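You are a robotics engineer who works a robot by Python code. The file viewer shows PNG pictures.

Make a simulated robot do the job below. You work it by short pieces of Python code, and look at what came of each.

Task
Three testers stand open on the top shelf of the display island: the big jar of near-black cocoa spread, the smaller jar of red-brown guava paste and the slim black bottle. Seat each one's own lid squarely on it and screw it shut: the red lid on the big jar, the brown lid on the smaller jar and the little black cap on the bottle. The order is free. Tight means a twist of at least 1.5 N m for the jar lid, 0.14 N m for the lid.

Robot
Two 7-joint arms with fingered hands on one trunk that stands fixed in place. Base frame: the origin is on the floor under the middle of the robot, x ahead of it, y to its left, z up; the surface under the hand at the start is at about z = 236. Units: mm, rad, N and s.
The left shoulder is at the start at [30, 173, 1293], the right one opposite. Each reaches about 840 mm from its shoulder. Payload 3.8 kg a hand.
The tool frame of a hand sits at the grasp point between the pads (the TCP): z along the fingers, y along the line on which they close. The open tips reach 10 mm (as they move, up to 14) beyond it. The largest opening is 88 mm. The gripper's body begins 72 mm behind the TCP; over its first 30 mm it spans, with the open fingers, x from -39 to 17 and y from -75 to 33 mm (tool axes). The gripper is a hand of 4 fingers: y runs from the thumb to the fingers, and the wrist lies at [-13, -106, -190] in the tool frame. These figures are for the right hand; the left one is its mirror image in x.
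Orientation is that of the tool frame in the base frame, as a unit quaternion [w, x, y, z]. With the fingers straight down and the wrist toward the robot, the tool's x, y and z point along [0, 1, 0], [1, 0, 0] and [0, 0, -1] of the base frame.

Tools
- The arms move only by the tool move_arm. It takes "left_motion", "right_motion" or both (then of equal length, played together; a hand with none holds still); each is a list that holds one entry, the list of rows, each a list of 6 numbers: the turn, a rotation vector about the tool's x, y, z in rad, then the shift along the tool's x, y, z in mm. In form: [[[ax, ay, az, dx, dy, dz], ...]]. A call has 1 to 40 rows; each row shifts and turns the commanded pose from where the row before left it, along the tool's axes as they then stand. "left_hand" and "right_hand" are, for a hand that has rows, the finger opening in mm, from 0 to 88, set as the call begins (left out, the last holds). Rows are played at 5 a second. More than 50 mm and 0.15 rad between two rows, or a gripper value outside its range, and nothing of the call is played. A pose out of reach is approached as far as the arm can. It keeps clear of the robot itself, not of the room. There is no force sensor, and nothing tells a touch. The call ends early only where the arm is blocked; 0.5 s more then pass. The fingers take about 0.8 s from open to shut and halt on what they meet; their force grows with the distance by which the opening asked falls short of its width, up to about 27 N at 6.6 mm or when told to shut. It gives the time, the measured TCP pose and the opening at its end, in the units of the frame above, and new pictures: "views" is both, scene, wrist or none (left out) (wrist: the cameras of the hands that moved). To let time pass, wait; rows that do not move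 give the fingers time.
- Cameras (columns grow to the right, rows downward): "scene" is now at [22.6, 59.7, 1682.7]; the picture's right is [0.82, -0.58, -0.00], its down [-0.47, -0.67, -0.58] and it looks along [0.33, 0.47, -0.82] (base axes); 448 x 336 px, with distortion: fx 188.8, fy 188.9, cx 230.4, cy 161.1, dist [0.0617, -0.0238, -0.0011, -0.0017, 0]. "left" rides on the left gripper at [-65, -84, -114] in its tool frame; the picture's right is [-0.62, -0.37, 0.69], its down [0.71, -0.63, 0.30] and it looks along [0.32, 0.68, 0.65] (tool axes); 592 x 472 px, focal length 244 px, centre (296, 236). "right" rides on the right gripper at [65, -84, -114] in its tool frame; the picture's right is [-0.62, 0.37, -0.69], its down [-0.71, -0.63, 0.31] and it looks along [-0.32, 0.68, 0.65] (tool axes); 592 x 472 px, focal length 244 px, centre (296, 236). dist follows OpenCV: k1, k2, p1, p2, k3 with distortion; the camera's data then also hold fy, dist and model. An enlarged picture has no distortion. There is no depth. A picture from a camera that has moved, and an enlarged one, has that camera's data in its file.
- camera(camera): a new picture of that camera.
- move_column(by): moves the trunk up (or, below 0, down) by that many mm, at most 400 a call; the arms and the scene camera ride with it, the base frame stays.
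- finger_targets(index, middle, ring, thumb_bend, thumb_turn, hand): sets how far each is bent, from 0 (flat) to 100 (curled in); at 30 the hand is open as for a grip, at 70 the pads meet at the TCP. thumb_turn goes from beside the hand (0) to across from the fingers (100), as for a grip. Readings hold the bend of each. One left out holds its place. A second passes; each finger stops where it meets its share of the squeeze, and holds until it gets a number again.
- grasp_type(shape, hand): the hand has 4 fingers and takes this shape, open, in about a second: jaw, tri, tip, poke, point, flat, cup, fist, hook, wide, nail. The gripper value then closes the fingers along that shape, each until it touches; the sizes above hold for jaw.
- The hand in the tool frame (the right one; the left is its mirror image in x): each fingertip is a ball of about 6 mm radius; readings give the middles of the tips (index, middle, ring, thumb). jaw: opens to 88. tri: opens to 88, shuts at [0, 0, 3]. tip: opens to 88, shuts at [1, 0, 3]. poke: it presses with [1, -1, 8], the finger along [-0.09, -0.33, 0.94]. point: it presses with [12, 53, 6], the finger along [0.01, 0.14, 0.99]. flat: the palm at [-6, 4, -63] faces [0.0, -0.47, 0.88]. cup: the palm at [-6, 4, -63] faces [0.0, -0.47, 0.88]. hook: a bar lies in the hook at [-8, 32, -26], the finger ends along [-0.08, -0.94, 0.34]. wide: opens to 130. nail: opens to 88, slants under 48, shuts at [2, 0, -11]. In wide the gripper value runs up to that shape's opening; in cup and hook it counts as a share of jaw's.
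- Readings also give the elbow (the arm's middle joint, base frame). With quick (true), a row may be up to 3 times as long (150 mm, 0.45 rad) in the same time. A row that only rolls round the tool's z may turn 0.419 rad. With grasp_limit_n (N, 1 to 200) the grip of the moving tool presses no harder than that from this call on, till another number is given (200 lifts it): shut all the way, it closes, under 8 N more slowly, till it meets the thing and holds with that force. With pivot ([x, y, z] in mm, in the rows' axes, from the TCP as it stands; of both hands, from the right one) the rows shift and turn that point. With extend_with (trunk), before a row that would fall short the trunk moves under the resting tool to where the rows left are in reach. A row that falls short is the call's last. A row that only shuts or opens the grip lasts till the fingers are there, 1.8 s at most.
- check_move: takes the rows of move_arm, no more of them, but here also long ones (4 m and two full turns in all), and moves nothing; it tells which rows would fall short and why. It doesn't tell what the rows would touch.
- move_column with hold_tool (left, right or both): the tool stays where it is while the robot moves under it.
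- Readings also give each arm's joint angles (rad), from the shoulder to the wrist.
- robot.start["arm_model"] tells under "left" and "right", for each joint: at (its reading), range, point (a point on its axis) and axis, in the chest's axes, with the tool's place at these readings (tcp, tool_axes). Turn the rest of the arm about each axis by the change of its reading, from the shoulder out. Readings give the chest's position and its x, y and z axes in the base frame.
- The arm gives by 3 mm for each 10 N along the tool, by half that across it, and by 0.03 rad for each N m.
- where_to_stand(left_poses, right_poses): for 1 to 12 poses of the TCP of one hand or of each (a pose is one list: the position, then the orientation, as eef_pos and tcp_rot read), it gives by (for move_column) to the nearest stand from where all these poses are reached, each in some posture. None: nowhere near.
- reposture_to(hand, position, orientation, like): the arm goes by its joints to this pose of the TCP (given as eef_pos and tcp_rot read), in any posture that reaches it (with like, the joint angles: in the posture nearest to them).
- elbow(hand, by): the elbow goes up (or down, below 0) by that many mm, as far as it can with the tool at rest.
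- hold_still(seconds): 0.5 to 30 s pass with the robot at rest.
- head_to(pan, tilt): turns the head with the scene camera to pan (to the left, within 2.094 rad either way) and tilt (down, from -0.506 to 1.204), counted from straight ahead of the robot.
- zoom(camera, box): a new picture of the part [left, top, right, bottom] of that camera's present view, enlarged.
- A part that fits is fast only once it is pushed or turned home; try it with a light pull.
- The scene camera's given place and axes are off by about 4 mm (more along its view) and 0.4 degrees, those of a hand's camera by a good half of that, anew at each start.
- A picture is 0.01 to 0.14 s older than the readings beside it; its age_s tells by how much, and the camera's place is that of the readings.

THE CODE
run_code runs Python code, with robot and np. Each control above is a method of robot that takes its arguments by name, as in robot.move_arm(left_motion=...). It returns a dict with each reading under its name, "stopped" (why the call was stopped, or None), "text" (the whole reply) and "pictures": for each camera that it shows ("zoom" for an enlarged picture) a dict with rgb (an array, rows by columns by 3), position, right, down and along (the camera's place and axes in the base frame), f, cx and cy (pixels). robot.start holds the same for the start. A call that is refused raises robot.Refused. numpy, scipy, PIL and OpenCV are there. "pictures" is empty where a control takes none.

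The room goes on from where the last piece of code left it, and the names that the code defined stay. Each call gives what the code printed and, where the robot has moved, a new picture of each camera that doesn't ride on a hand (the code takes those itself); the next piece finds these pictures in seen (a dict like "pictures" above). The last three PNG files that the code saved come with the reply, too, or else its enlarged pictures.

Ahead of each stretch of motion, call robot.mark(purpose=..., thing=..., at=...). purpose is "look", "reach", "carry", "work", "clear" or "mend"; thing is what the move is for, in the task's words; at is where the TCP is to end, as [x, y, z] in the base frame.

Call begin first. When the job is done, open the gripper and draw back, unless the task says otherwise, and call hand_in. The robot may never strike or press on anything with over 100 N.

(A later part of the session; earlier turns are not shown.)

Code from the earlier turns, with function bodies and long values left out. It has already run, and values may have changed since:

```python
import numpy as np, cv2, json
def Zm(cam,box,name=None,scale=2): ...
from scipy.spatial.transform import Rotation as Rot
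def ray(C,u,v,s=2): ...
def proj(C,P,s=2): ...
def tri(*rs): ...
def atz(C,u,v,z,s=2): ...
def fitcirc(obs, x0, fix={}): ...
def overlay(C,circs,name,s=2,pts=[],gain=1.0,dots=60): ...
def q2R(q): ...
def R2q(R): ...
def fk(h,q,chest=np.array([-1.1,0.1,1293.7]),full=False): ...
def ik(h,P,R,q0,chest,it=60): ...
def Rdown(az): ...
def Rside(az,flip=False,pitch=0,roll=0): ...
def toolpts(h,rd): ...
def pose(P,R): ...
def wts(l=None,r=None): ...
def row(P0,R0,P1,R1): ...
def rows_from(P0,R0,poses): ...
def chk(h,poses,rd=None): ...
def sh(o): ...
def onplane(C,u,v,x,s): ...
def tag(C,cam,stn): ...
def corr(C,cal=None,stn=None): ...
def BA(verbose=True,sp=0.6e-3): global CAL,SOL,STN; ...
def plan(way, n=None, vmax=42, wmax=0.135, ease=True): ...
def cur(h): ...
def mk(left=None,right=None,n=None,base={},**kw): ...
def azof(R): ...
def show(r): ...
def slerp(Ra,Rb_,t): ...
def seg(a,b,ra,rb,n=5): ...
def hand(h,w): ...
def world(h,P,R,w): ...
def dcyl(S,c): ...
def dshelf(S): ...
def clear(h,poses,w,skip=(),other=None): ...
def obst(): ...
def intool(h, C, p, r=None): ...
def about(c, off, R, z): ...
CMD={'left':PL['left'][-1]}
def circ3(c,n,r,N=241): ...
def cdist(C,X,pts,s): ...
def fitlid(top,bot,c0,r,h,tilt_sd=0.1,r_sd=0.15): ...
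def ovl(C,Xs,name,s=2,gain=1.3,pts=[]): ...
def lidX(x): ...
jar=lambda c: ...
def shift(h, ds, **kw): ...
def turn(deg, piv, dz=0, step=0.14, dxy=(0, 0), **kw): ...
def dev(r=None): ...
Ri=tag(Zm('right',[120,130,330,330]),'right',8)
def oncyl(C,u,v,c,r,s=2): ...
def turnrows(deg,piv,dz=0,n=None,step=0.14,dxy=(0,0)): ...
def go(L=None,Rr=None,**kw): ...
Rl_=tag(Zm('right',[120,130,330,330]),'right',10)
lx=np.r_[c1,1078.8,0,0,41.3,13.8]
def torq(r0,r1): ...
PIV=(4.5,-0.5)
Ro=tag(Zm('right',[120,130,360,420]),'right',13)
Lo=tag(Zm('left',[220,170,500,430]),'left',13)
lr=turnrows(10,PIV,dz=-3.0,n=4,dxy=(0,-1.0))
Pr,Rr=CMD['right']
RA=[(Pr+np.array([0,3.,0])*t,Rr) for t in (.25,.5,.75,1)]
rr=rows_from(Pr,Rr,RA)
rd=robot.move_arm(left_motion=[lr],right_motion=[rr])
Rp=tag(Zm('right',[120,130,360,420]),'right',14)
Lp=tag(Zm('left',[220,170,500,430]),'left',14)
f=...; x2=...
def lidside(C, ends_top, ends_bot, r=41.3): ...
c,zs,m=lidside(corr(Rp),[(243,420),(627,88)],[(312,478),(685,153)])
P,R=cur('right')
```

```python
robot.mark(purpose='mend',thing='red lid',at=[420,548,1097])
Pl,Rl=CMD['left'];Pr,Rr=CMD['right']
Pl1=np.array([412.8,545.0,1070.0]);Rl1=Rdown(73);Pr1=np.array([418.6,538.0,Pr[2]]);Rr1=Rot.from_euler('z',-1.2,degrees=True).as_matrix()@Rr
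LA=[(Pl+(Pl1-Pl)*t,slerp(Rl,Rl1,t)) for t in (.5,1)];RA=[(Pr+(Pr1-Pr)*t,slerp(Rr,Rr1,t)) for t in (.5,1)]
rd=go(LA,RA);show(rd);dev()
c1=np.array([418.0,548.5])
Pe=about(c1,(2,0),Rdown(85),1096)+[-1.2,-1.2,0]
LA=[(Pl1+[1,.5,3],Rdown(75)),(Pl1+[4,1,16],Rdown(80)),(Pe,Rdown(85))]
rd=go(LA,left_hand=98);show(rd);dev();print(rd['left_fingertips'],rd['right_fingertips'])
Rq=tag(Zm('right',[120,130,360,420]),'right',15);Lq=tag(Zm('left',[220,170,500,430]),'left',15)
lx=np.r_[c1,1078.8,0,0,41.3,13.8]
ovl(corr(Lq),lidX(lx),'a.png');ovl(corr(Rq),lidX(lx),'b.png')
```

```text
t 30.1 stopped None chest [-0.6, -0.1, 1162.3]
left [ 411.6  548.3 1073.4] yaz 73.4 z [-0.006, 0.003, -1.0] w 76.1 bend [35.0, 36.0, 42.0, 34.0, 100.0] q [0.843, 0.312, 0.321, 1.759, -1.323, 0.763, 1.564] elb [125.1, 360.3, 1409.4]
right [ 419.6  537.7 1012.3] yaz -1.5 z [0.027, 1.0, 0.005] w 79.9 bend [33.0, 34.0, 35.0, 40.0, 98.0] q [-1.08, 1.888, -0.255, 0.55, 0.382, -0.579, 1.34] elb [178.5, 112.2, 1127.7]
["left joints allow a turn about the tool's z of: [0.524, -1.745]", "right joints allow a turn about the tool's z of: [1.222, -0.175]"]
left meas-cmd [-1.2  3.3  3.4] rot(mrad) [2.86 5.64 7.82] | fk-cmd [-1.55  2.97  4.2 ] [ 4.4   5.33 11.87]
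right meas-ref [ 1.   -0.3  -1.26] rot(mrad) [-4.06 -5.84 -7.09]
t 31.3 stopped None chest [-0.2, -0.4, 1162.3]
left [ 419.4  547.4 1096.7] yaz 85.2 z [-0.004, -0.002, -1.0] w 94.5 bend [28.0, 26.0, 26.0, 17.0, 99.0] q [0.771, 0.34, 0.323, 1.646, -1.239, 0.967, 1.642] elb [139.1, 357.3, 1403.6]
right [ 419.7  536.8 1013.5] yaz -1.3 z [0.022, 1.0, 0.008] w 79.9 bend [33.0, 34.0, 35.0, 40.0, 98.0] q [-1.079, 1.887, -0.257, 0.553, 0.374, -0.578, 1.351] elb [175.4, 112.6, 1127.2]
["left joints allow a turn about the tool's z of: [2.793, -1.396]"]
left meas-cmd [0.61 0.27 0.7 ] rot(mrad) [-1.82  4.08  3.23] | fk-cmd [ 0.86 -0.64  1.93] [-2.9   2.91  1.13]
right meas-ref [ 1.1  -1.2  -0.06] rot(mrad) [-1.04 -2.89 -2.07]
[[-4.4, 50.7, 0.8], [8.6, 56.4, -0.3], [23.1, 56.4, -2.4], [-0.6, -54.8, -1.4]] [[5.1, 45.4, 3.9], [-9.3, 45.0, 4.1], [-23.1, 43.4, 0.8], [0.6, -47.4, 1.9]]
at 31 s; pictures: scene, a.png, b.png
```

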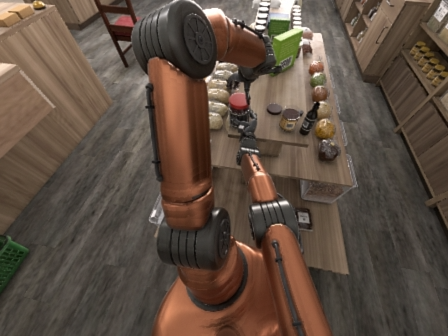

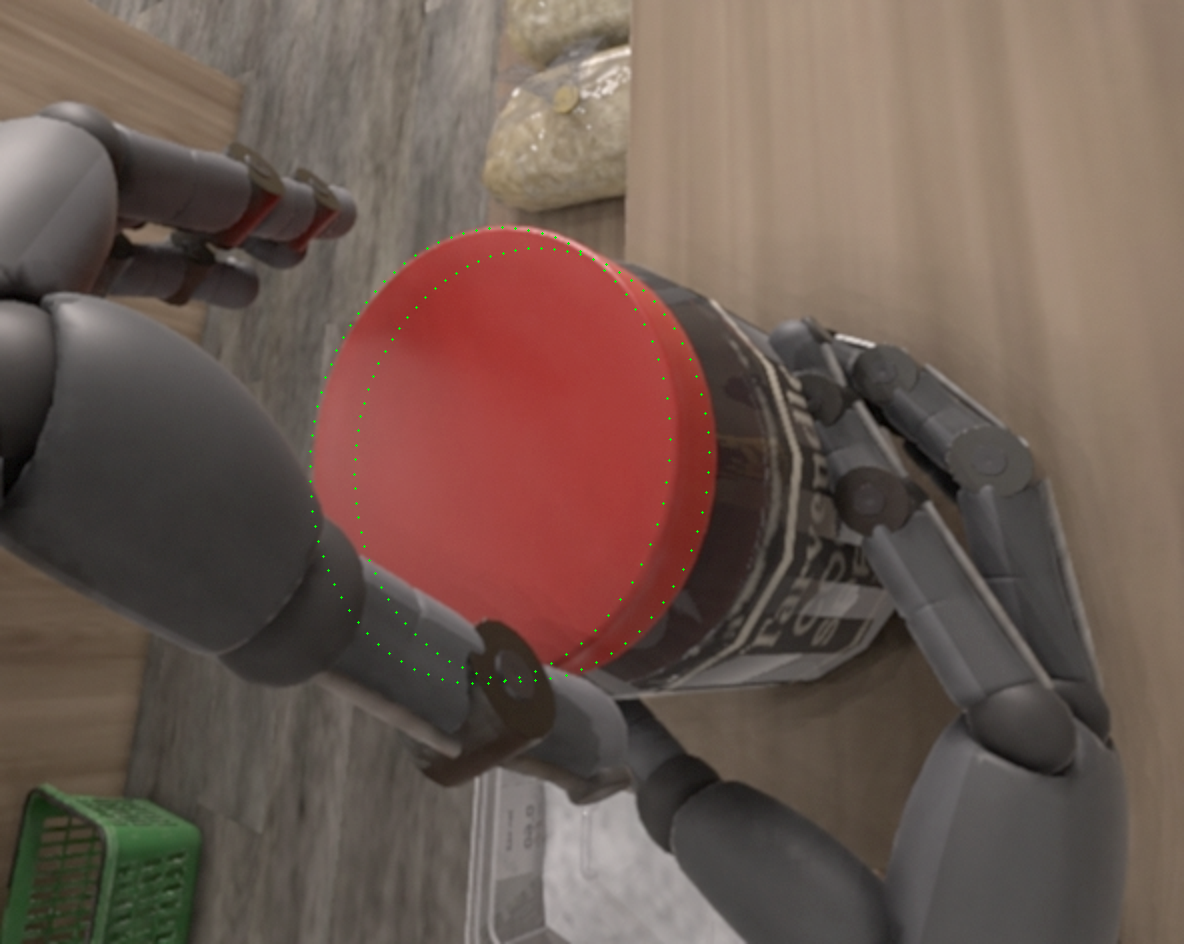

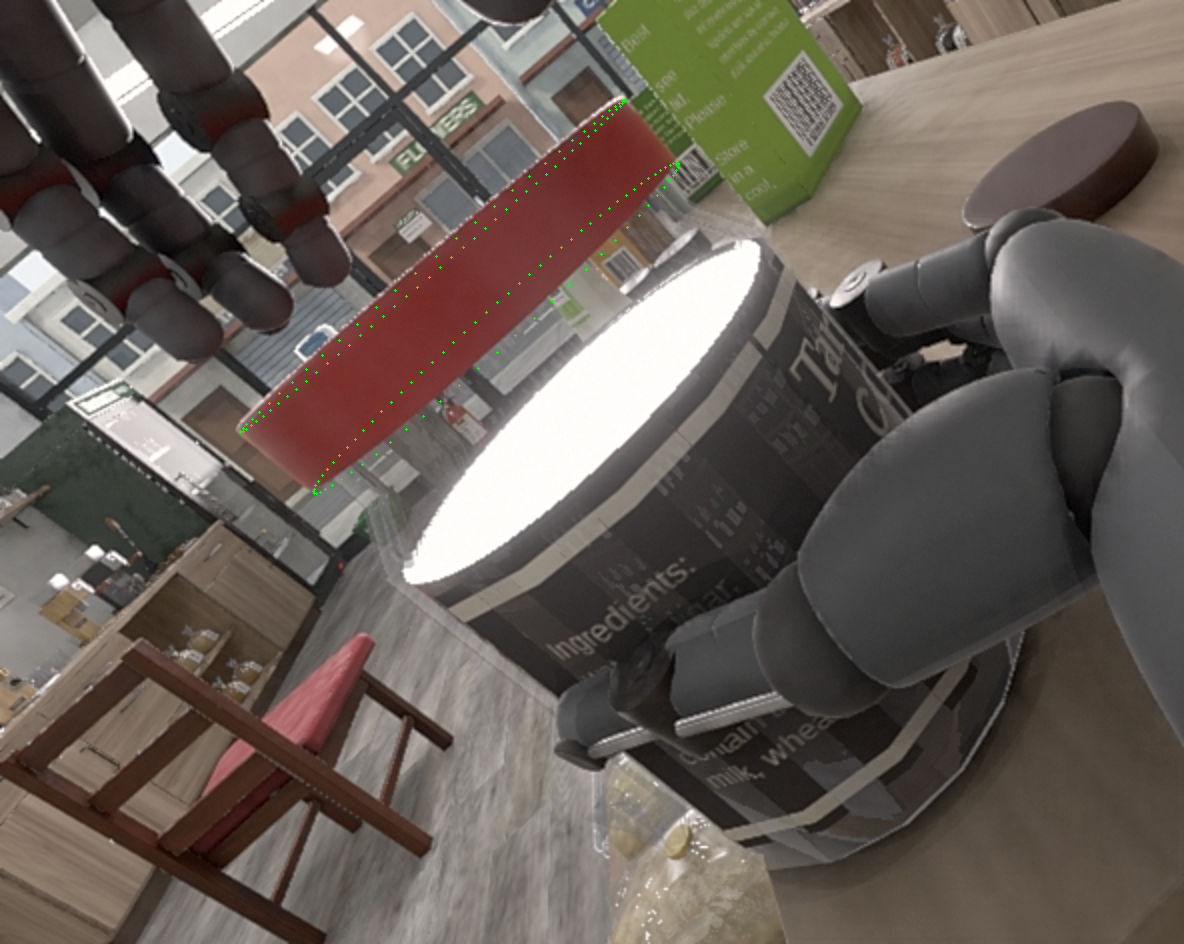

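```python
robot.mark(purpose='work',thing='red lid',at=[420,548,1086])
rd=robot.move_arm(left_motion=[[[0]*6]],left_hand=57);print(rd['time'],rd['left_grip_width'],rd['left_fingertips'])
tips=np.array(rd['left_fingertips'])
if abs(tips[1,1]-35)<3 and abs(tips[3,1]+35)<3:
    rd=shift('left',[(0.4,0.6,-5),(0.3,0.4,-5),(0,0,-5),(0,0,-5)]);show(rd);dev();print(rd['left_fingertips'],rd['right_fingertips'])
Rr_=tag(Zm('right',[120,130,360,420]),'right',16);Lr=tag(Zm('left',[220,170,500,430]),'left',16)
ovl(corr(Lr),[],'a.png');ovl(corr(Rr_),[],'b.png')
```

```text
33.1 55.7 [[-4.6, 32.7, 4.3], [8.5, 32.1, 2.8], [22.8, 35.6, -0.2], [0.3, -32.6, 3.7]]
t 34.4 stopped None chest [-0.1, -1.6, 1163.3]
left [ 421.4  548.7 1089.5] yaz 85.0 z [0.008, -0.0, -1.0] w 52.1 bend [46.0, 48.0, 44.0, 46.0, 100.0] q [0.77, 0.354, 0.311, 1.656, -1.264, 0.942, 1.674] elb [143.2, 357.7, 1405.4]
right [ 419.4  536.4 1014.1] yaz -1.4 z [0.025, 1.0, 0.005] w 79.9 bend [33.0, 34.0, 35.0, 40.0, 98.0] q [-1.077, 1.892, -0.255, 0.543, 0.384, -0.572, 1.34] elb [179.6, 113.3, 1128.0]
["left joints allow a turn about the tool's z of: [2.793, -1.571]"]
left meas-cmd [ 1.91  0.57 13.5 ] rot(mrad) [-0.35 -7.99 -0.76] | fk-cmd [ 2.03 -0.95 13.49] [ 1.08 -6.82  0.35]
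right meas-ref [ 0.8  -1.6   0.54] rot(mrad) [-4.    0.16 -5.06]
[[-4.6, 32.7, 4.3], [9.6, 30.8, 3.1], [22.8, 35.6, -0.2], [1.2, -32.0, 3.3]] [[4.8, 45.4, 4.7], [-9.7, 46.2, 3.9], [-23.1, 44.4, 0.3], [-1.6, -47.1, 1.7]]
at 34 s; pictures: scene, a.png, b.png
```

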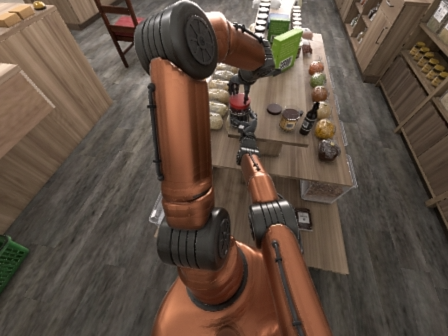

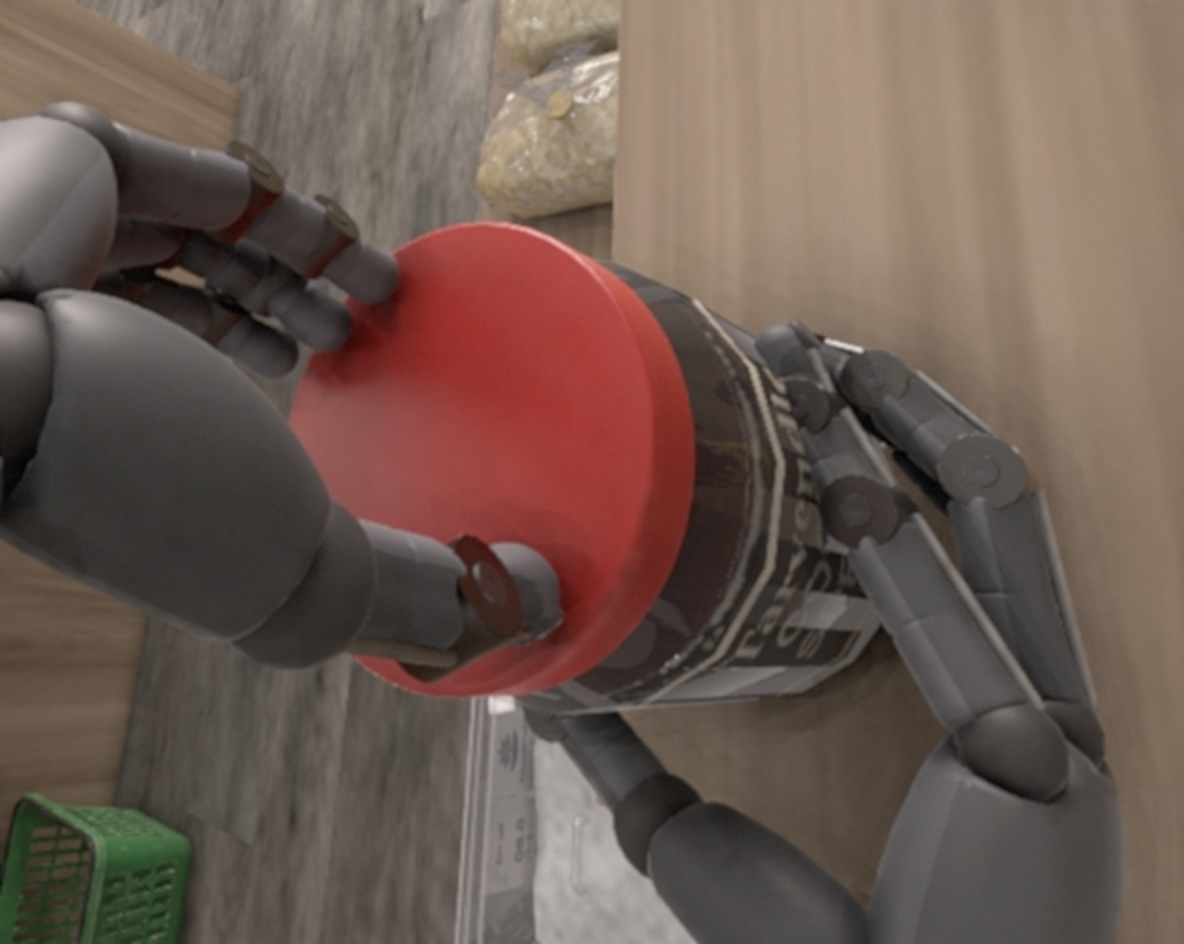

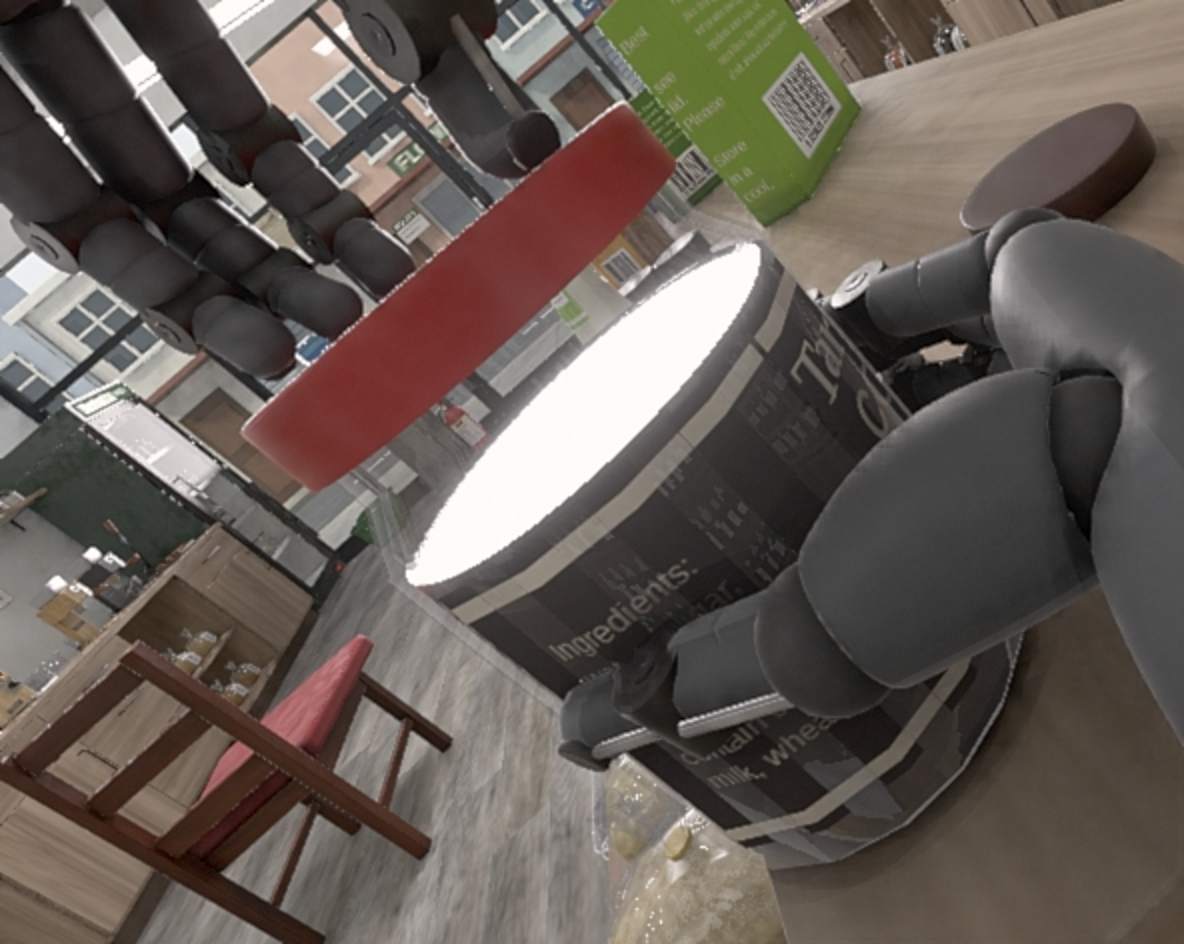

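```python
PIV=(3.5,0)
lr=turnrows(3,PIV,dz=-7,n=2)+turnrows(15,PIV,n=4)
rd=robot.move_arm(left_motion=[lr]);show(rd);dev();print(rd['left_fingertips'],rd['right_fingertips'])
Rs=tag(Zm('right',[120,130,360,420]),'right',17);Ls=tag(Zm('left',[220,170,500,430]),'left',17)
ovl(corr(Ls),[],'a.png');ovl(corr(Rs),[],'b.png')
```

```text
t 36.0 stopped None chest [-1.3, -1.6, 1162.5]
left [ 424.8  548.4 1089.4] yaz 67.3 z [0.012, -0.0, -1.0] w 52.2 bend [44.0, 46.0, 44.0, 48.0, 96.0] q [0.855, 0.297, 0.328, 1.728, -1.257, 0.691, 1.405] elb [122.9, 356.7, 1411.8]
right [ 419.2  535.3 1015. ] yaz -1.7 z [0.03, 1.0, 0.008] w 79.6 bend [33.0, 34.0, 36.0, 40.0, 99.0] q [-1.08, 1.888, -0.253, 0.55, 0.394, -0.578, 1.33] elb [177.2, 111.2, 1124.9]
["left joints allow a turn about the tool's z of: [0.524, -1.92]"]
left meas-cmd [ 5.57  1.34 20.4 ] rot(mrad) [ -0.43 -12.16   4.67] | fk-cmd [ 3.67 -0.22 18.59] [-3.38 -9.62  4.37]
right meas-ref [ 0.6  -2.7   1.44] rot(mrad) [ -1.04  -2.85 -10.07]
[[-5.4, 33.7, 2.6], [10.2, 32.9, 1.7], [22.8, 35.6, -0.2], [-5.6, -32.1, 2.4]] [[4.8, 45.4, 4.7], [-10.5, 44.6, 4.6], [-23.1, 44.4, 0.3], [-1.6, -47.1, 1.7]]
at 36 s; pictures: scene, a.png, b.png
```

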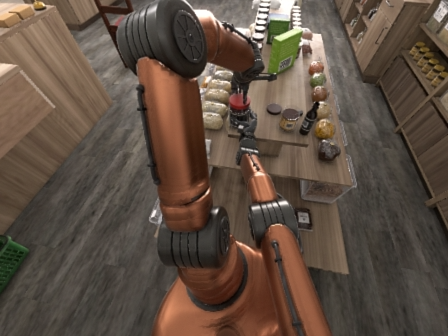

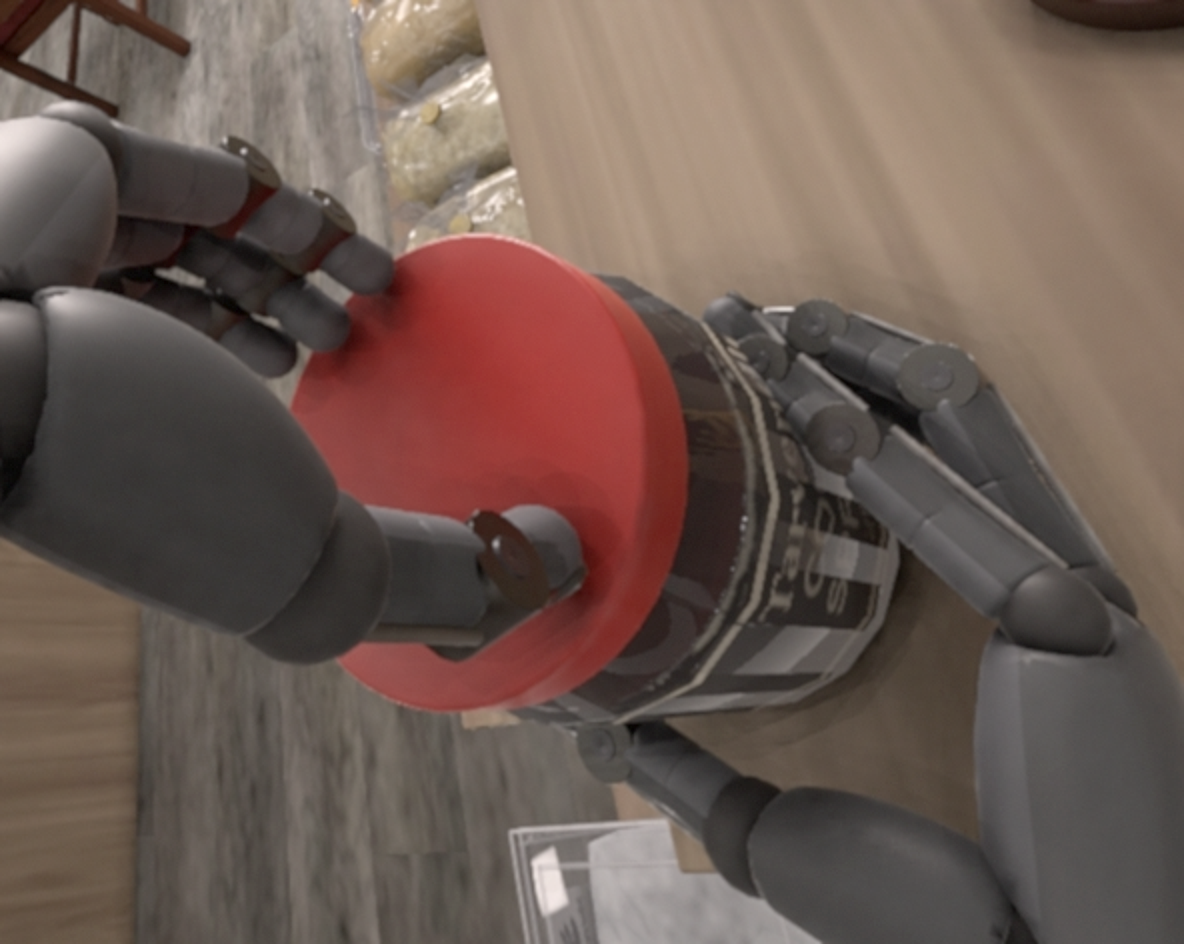

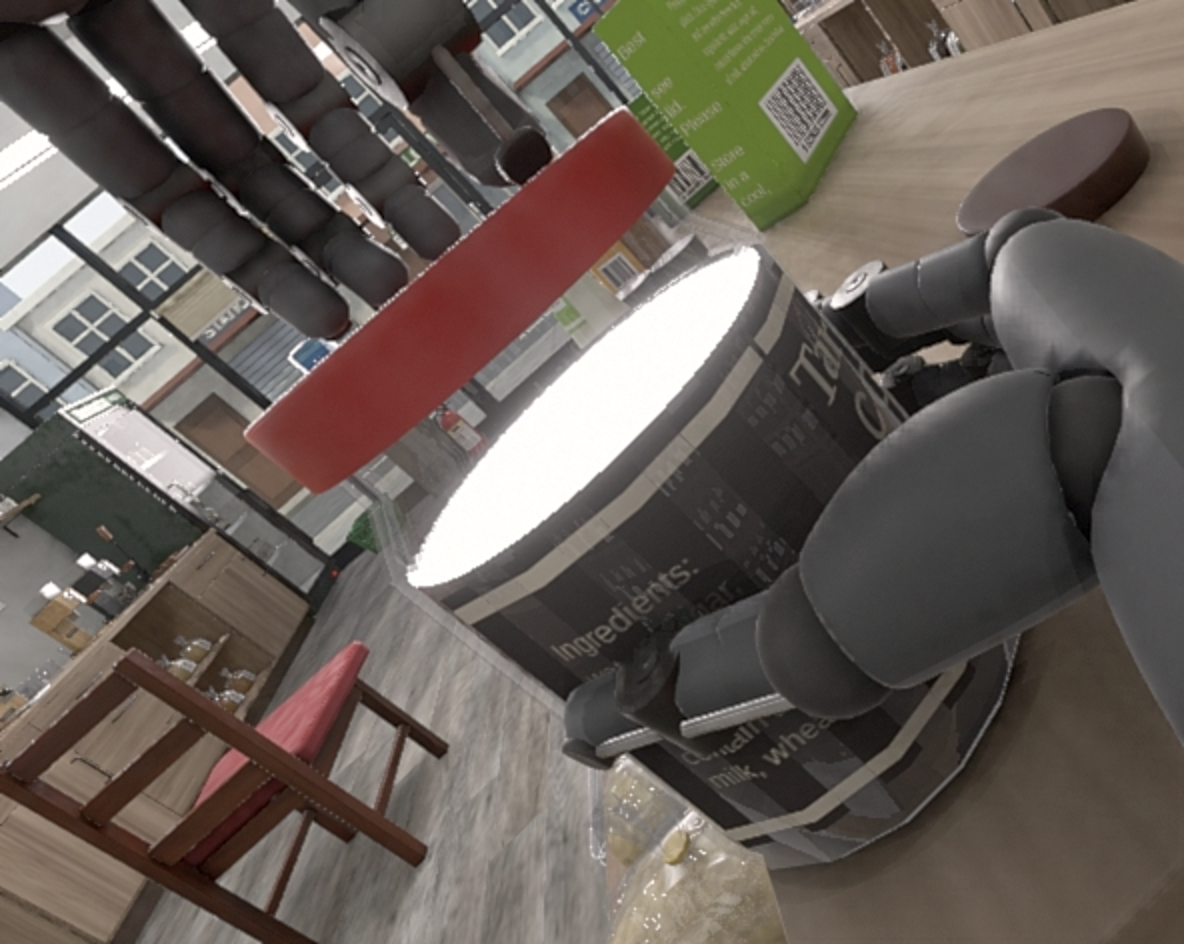

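```python
robot.mark(purpose='mend',thing='red lid',at=[422,547,1077])
c1=np.array([418.3,548.3])
Pl,Rl=CMD['left'];Pe=about(c1,(4,-0.5),Rdown(68),1092)+[-1.2,-0.6,0]
rd=go([(Pl+[0,0,9],Rl),(Pl+[0,0,18],Rl),(Pe,Rdown(68))]);show(rd);dev()
rd=robot.move_arm(left_motion=[[[0]*6]],left_hand=102);print(rd['time'],rd['left_grip_width'],rd['left_fingertips'])
assert rd['left_grip_width']>94
rd=shift('left',[(0,0,-9),(0,0,-7)]);show(rd);dev()
Rt=tag(Zm('right',[120,130,360,420]),'right',18);Lt=tag(Zm('left',[220,170,500,430]),'left',18)
lx=np.r_[c1,1078.8,0,0,41.3,13.8]
ovl(corr(Lt),lidX(lx),'a.png');ovl(corr(Rt),lidX(lx),'b.png')
P,R=cur('left');print(R.T@(lx[:3]-P))
```

```text
t 37.2 stopped None chest [-0.6, -0.1, 1162.2]
left [ 421.5  547.4 1095.8] yaz 68.1 z [-0.0, -0.002, -1.0] w 56.7 bend [44.0, 44.0, 44.0, 44.0, 99.0] q [0.845, 0.283, 0.326, 1.724, -1.236, 0.721, 1.393] elb [119.4, 354.9, 1413.8]
right [ 420.3  537.8 1012.7] yaz -1.3 z [0.023, 1.0, 0.007] w 79.2 bend [33.0, 35.0, 36.0, 40.0, 98.0] q [-1.079, 1.885, -0.257, 0.553, 0.375, -0.579, 1.346] elb [180.3, 113.8, 1126.1]
["left joints allow a turn about the tool's z of: [2.443, -1.745]"]
left meas-cmd [0.5  0.73 3.8 ] rot(mrad) [-1.96  0.38  1.73] | fk-cmd [-0.73  0.92  2.8 ] [-0.27  1.18  3.34]
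right meas-ref [ 1.7  -0.2  -0.86] rot(mrad) [-2.04 -3.87 -3.08]
38.1 99.8 [[-4.7, 57.0, -1.9], [9.5, 57.6, -0.6], [23.9, 57.2, -4.2], [0.5, -57.5, -2.5]]
t 38.8 stopped None chest [-0.5, -0.1, 1162.2]
left [ 421.5  547.6 1077. ] yaz 68.1 z [-0.0, -0.002, -1.0] w 99.9 bend [26.0, 26.0, 24.0, 7.0, 98.0] q [0.838, 0.309, 0.305, 1.745, -1.29, 0.695, 1.454] elb [123.7, 360.9, 1410.2]
right [ 420.5  537.6 1012.5] yaz -1.3 z [0.023, 1.0, 0.007] w 78.8 bend [34.0, 35.0, 36.0, 40.0, 98.0] q [-1.079, 1.887, -0.257, 0.553, 0.379, -0.581, 1.344] elb [177.7, 112.4, 1125.9]
["left joints allow a turn about the tool's z of: [0.524, -1.745]"]
left meas-cmd [0.5  0.93 1.  ] rot(mrad) [-1.96  0.38  1.73] | fk-cmd [-0.74  0.71  0.81] [-1.06  1.73  3.76]
right meas-ref [ 1.9  -0.4  -1.06] rot(mrad) [-2.04 -3.87 -3.08]
[ 3.23 -0.55 -1.8 ]
at 39 s; pictures: scene, a.png, b.png
```

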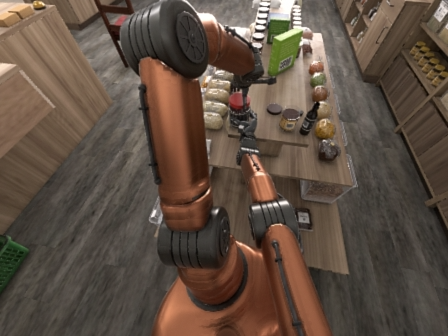

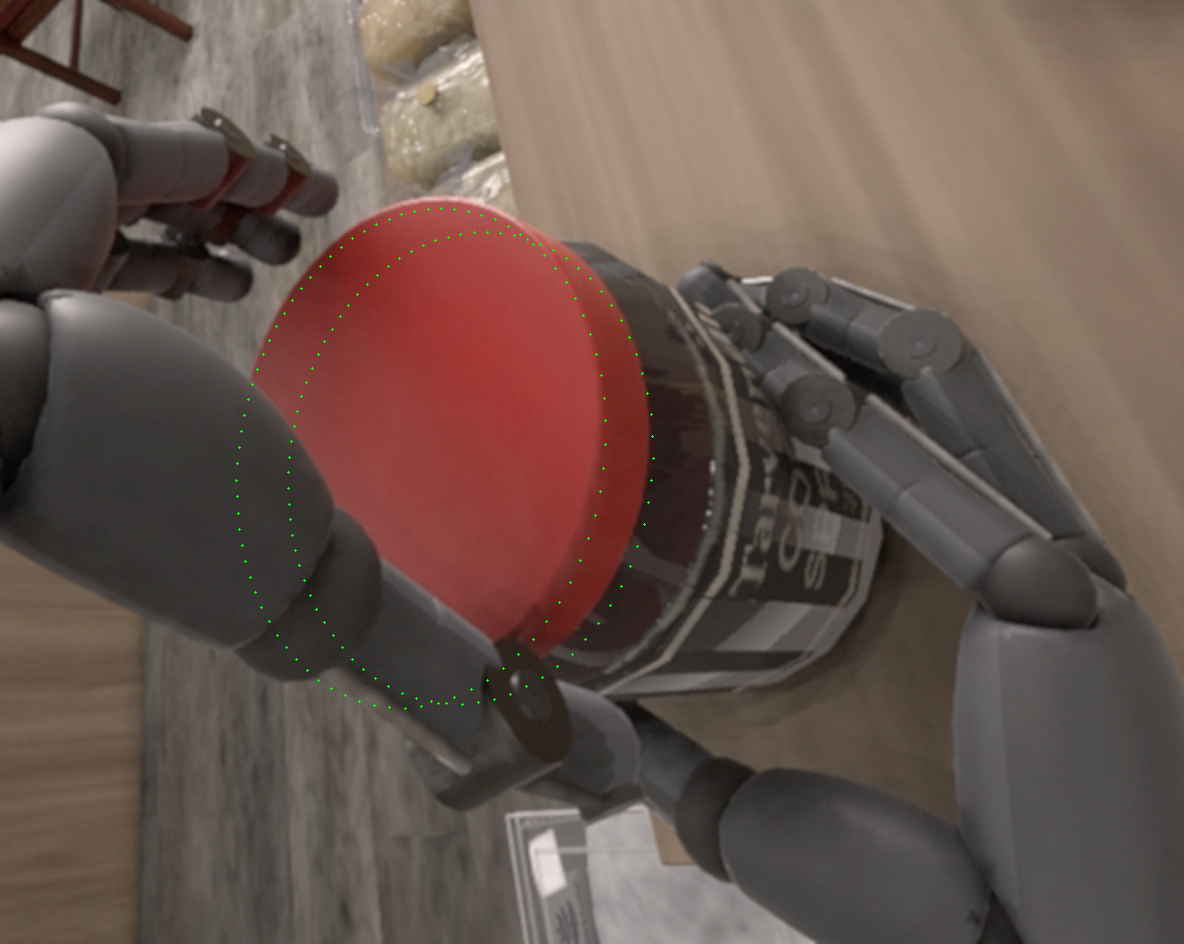

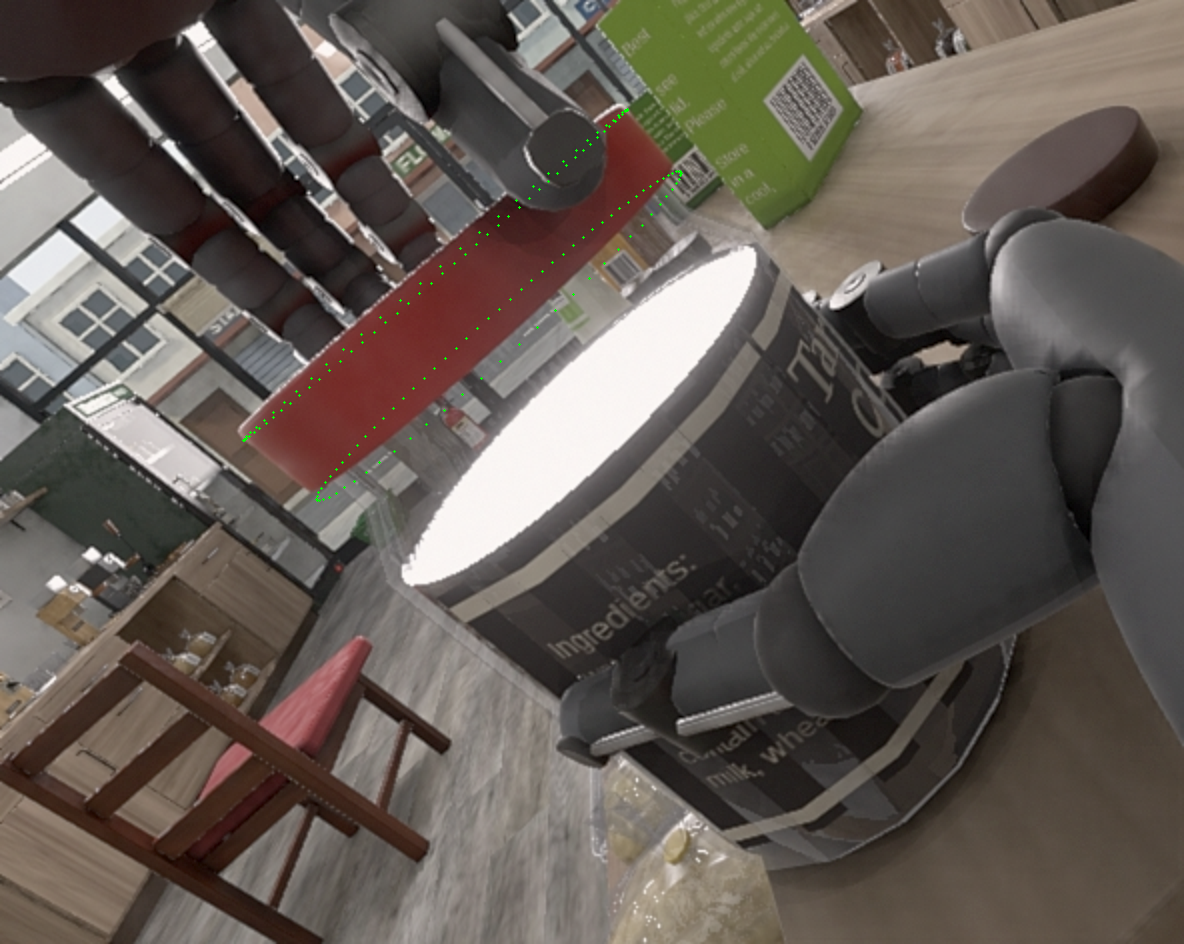

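```python
robot.mark(purpose='work',thing='red lid',at=[423,548,1075])
Pl,Rl=CMD['left']
rd=go([(Pl+Rl@np.array([-1,1.5,0]),Rl)],left_hand=0,grasp_limit_n=200)
rd=robot.move_arm(left_motion=[[[0]*6]],left_hand=0)
if rd['left_grip_width']>79: rd=robot.hold_still(seconds=0.6)
show(rd);dev();print(rd['left_fingertips'])
PIV=(4,-1)
lr=turnrows(4,PIV,dz=-4,n=2)+turnrows(14,PIV,dz=-1.5,n=3)
rd=robot.move_arm(left_motion=[lr]);show(rd);dev();print(rd['left_fingertips'],rd['right_fingertips'])
Ru=tag(Zm('right',[120,130,360,420]),'right',19);Lu=tag(Zm('left',[220,170,500,430]),'left',19)
ovl(corr(Lu),lidX(lx),'a.png');ovl(corr(Ru),lidX(lx),'b.png')
```

```text
t 40.2 stopped None chest [-0.5, -0.1, 1162.3]
left [ 423.9  548.3 1077.6] yaz 68.1 z [-0.0, -0.002, -1.0] w 76.7 bend [36.0, 35.0, 39.0, 35.0, 98.0] q [0.838, 0.312, 0.305, 1.737, -1.285, 0.696, 1.445] elb [128.8, 361.2, 1410.5]
right [ 420.5  537.6 1012.4] yaz -1.3 z [0.023, 1.0, 0.007] w 78.8 bend [34.0, 35.0, 36.0, 40.0, 98.0] q [-1.079, 1.885, -0.257, 0.555, 0.377, -0.581, 1.344] elb [179.2, 112.7, 1127.3]
["left joints allow a turn about the tool's z of: [2.443, -1.745]"]
left meas-cmd [1.41 0.62 1.6 ] rot(mrad) [-1.96  0.38  1.73] | fk-cmd [-1.17  0.99  1.55] [-0.89  2.03  2.34]
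right meas-ref [ 1.9  -0.4  -1.16] rot(mrad) [-2.04 -3.87 -3.08]
[[-5.2, 42.8, 3.5], [9.1, 43.8, 4.0], [22.1, 39.3, 0.1], [0.1, -48.2, 1.9]]
t 41.7 stopped None chest [0.7, -0.5, 1163.1]
left [ 423.6  548.5 1078.1] yaz 51.9 z [0.001, -0.011, -1.0] w 79.6 bend [38.0, 38.0, 42.0, 33.0, 94.0] q [0.995, 0.288, 0.407, 1.759, -1.182, 0.499, 1.084] elb [109.6, 364.6, 1411.2]
right [ 420.3  534.  1013.1] yaz -2.5 z [0.043, 0.999, 0.007] w 78.9 bend [33.0, 35.0, 36.0, 40.0, 98.0] q [-1.086, 1.883, -0.251, 0.565, 0.419, -0.593, 1.307] elb [173.6, 113.6, 1126.3]
["left joints allow a turn about the tool's z of: [0.175, -2.094]"]
left meas-cmd [1.49 2.05 7.6 ] rot(mrad) [-10.77  -0.34  33.75] | fk-cmd [1.28 1.43 7.49] [-8.35  1.33 34.2 ]
right meas-ref [ 1.7  -4.   -0.46] rot(mrad) [ -2.09  -7.78 -23.1 ]
[[-5.0, 40.3, 2.9], [11.2, 41.6, 3.6], [25.0, 36.8, -0.2], [-9.4, -46.6, 1.6]] [[5.0, 44.1, 4.8], [-10.5, 44.6, 4.6], [-22.4, 43.6, 0.2], [0.0, -46.0, 1.6]]
at 42 s; pictures: scene, a.png, b.png
```

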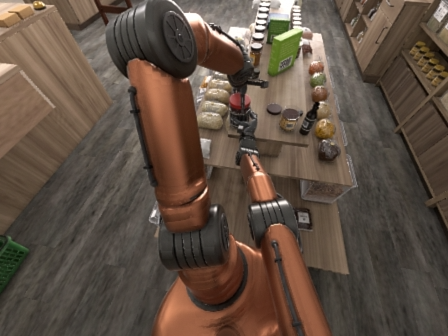

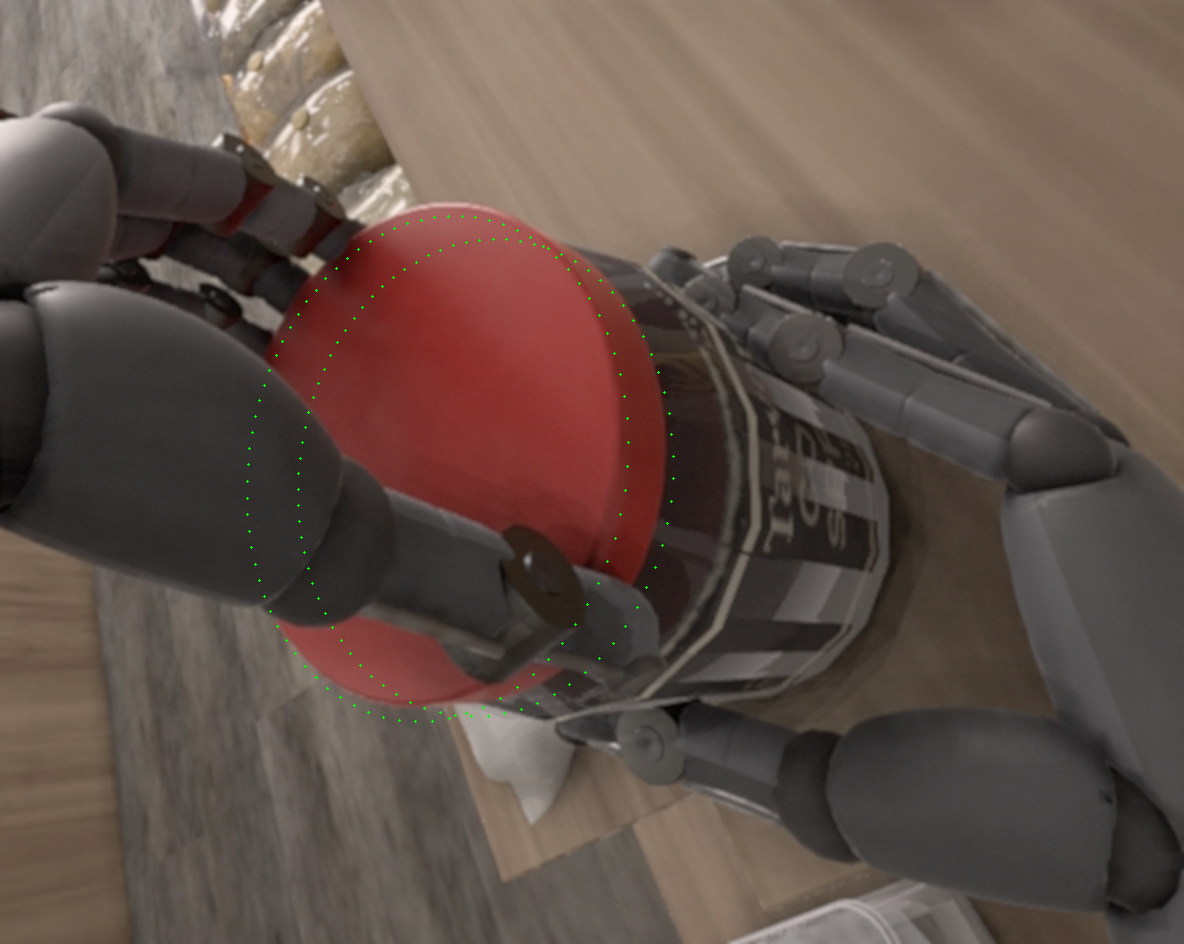

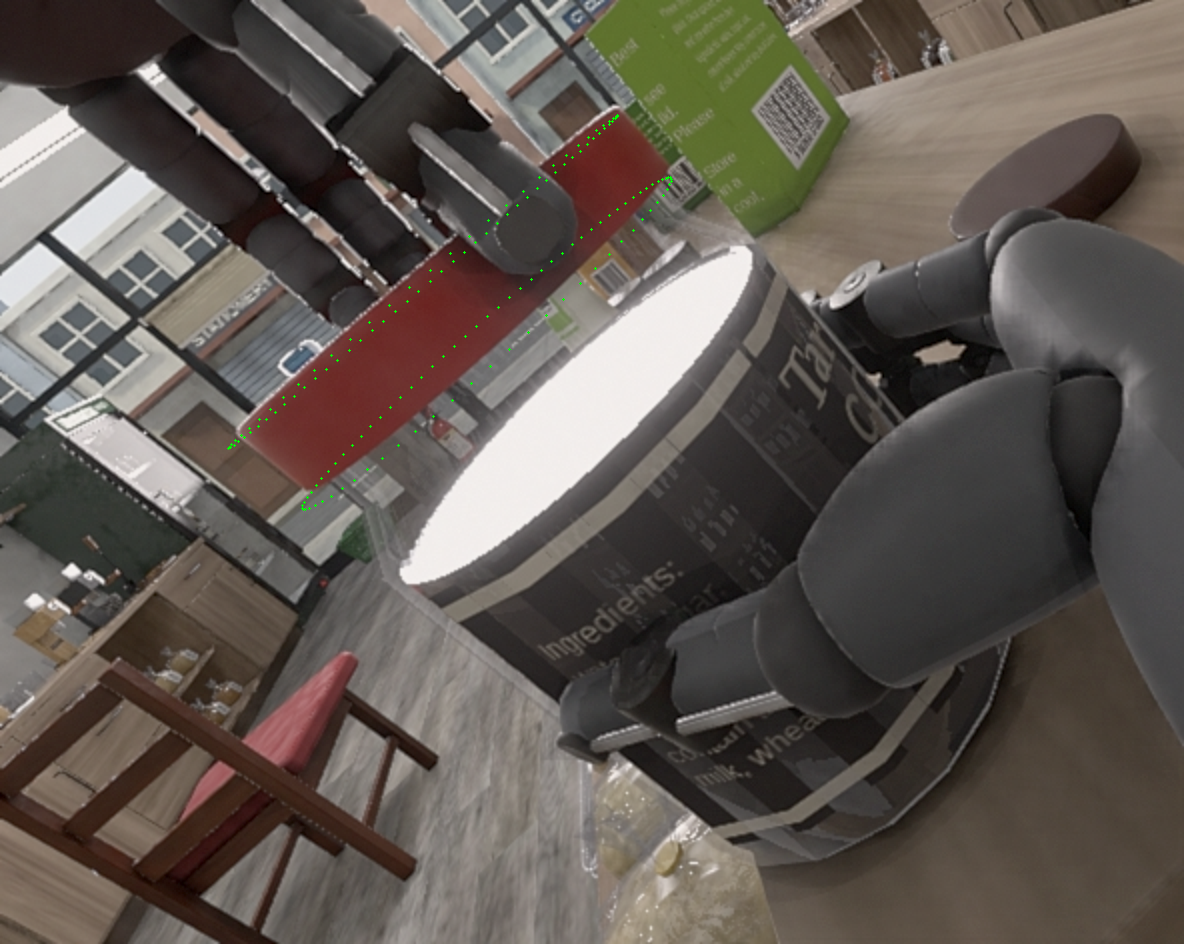

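```python
def both(deg,push,dz=0,n=3,dxy=(0,0)):
    global rd
    lr=turnrows(deg,PIV,dz=dz,n=n,dxy=dxy)
    Pr,Rr=CMD['right'];RA=[(Pr+Rr[:,2]*push*(i+1)/n,Rr) for i in range(n)]
    rr=rows_from(Pr,Rr,RA);CMD['right']=RA[-1]
    rd=robot.move_arm(left_motion=[lr],right_motion=[rr]);show(rd);dev();print(rd['left_fingertips'],rd['right_fingertips'])
both(9,2.5)
Rv=tag(Zm('right',[120,130,360,420]),'right',20);Lv=tag(Zm('left',[220,170,500,430]),'left',20)
ovl(corr(Lv),lidX(lx),'a.png');ovl(corr(Rv),lidX(lx),'b.png')
```

```text
t 42.7 stopped None chest [0.5, -0.4, 1163.0]
left [ 422.8  550.7 1076.4] yaz 44.1 z [-0.002, -0.006, -1.0] w 80.0 bend [37.0, 37.0, 41.0, 34.0, 100.0] q [1.08, 0.288, 0.464, 1.754, -1.063, 0.419, 0.834] elb [101.0, 370.9, 1412.4]
right [ 420.8  533.6 1012.7] yaz -3.6 z [0.063, 0.998, 0.003] w 78.0 bend [34.0, 35.0, 37.0, 41.0, 98.0] q [-1.087, 1.885, -0.244, 0.56, 0.454, -0.597, 1.271] elb [175.1, 115.2, 1128.0]
["left joints allow a turn about the tool's z of: [0.0, -2.269]", "right joints allow a turn about the tool's z of: [1.047, -0.175]"]
left meas-cmd [1.02 4.81 5.9 ] rot(mrad) [-5.46  2.49 54.09] | fk-cmd [1.03 3.87 7.25] [-5.29  0.15 54.57]
right meas-ref [ 2.15 -6.9  -0.88] rot(mrad) [ -6.1   -7.65 -43.1 ]
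[[-5.9, 41.6, 3.2], [10.2, 41.7, 3.3], [24.8, 38.7, 0.3], [0.1, -48.0, 2.2]] [[5.0, 44.1, 4.8], [-8.7, 44.3, 3.6], [-22.4, 43.6, 0.2], [0.0, -46.0, 1.6]]
at 43 s; pictures: scene, a.png, b.png
```

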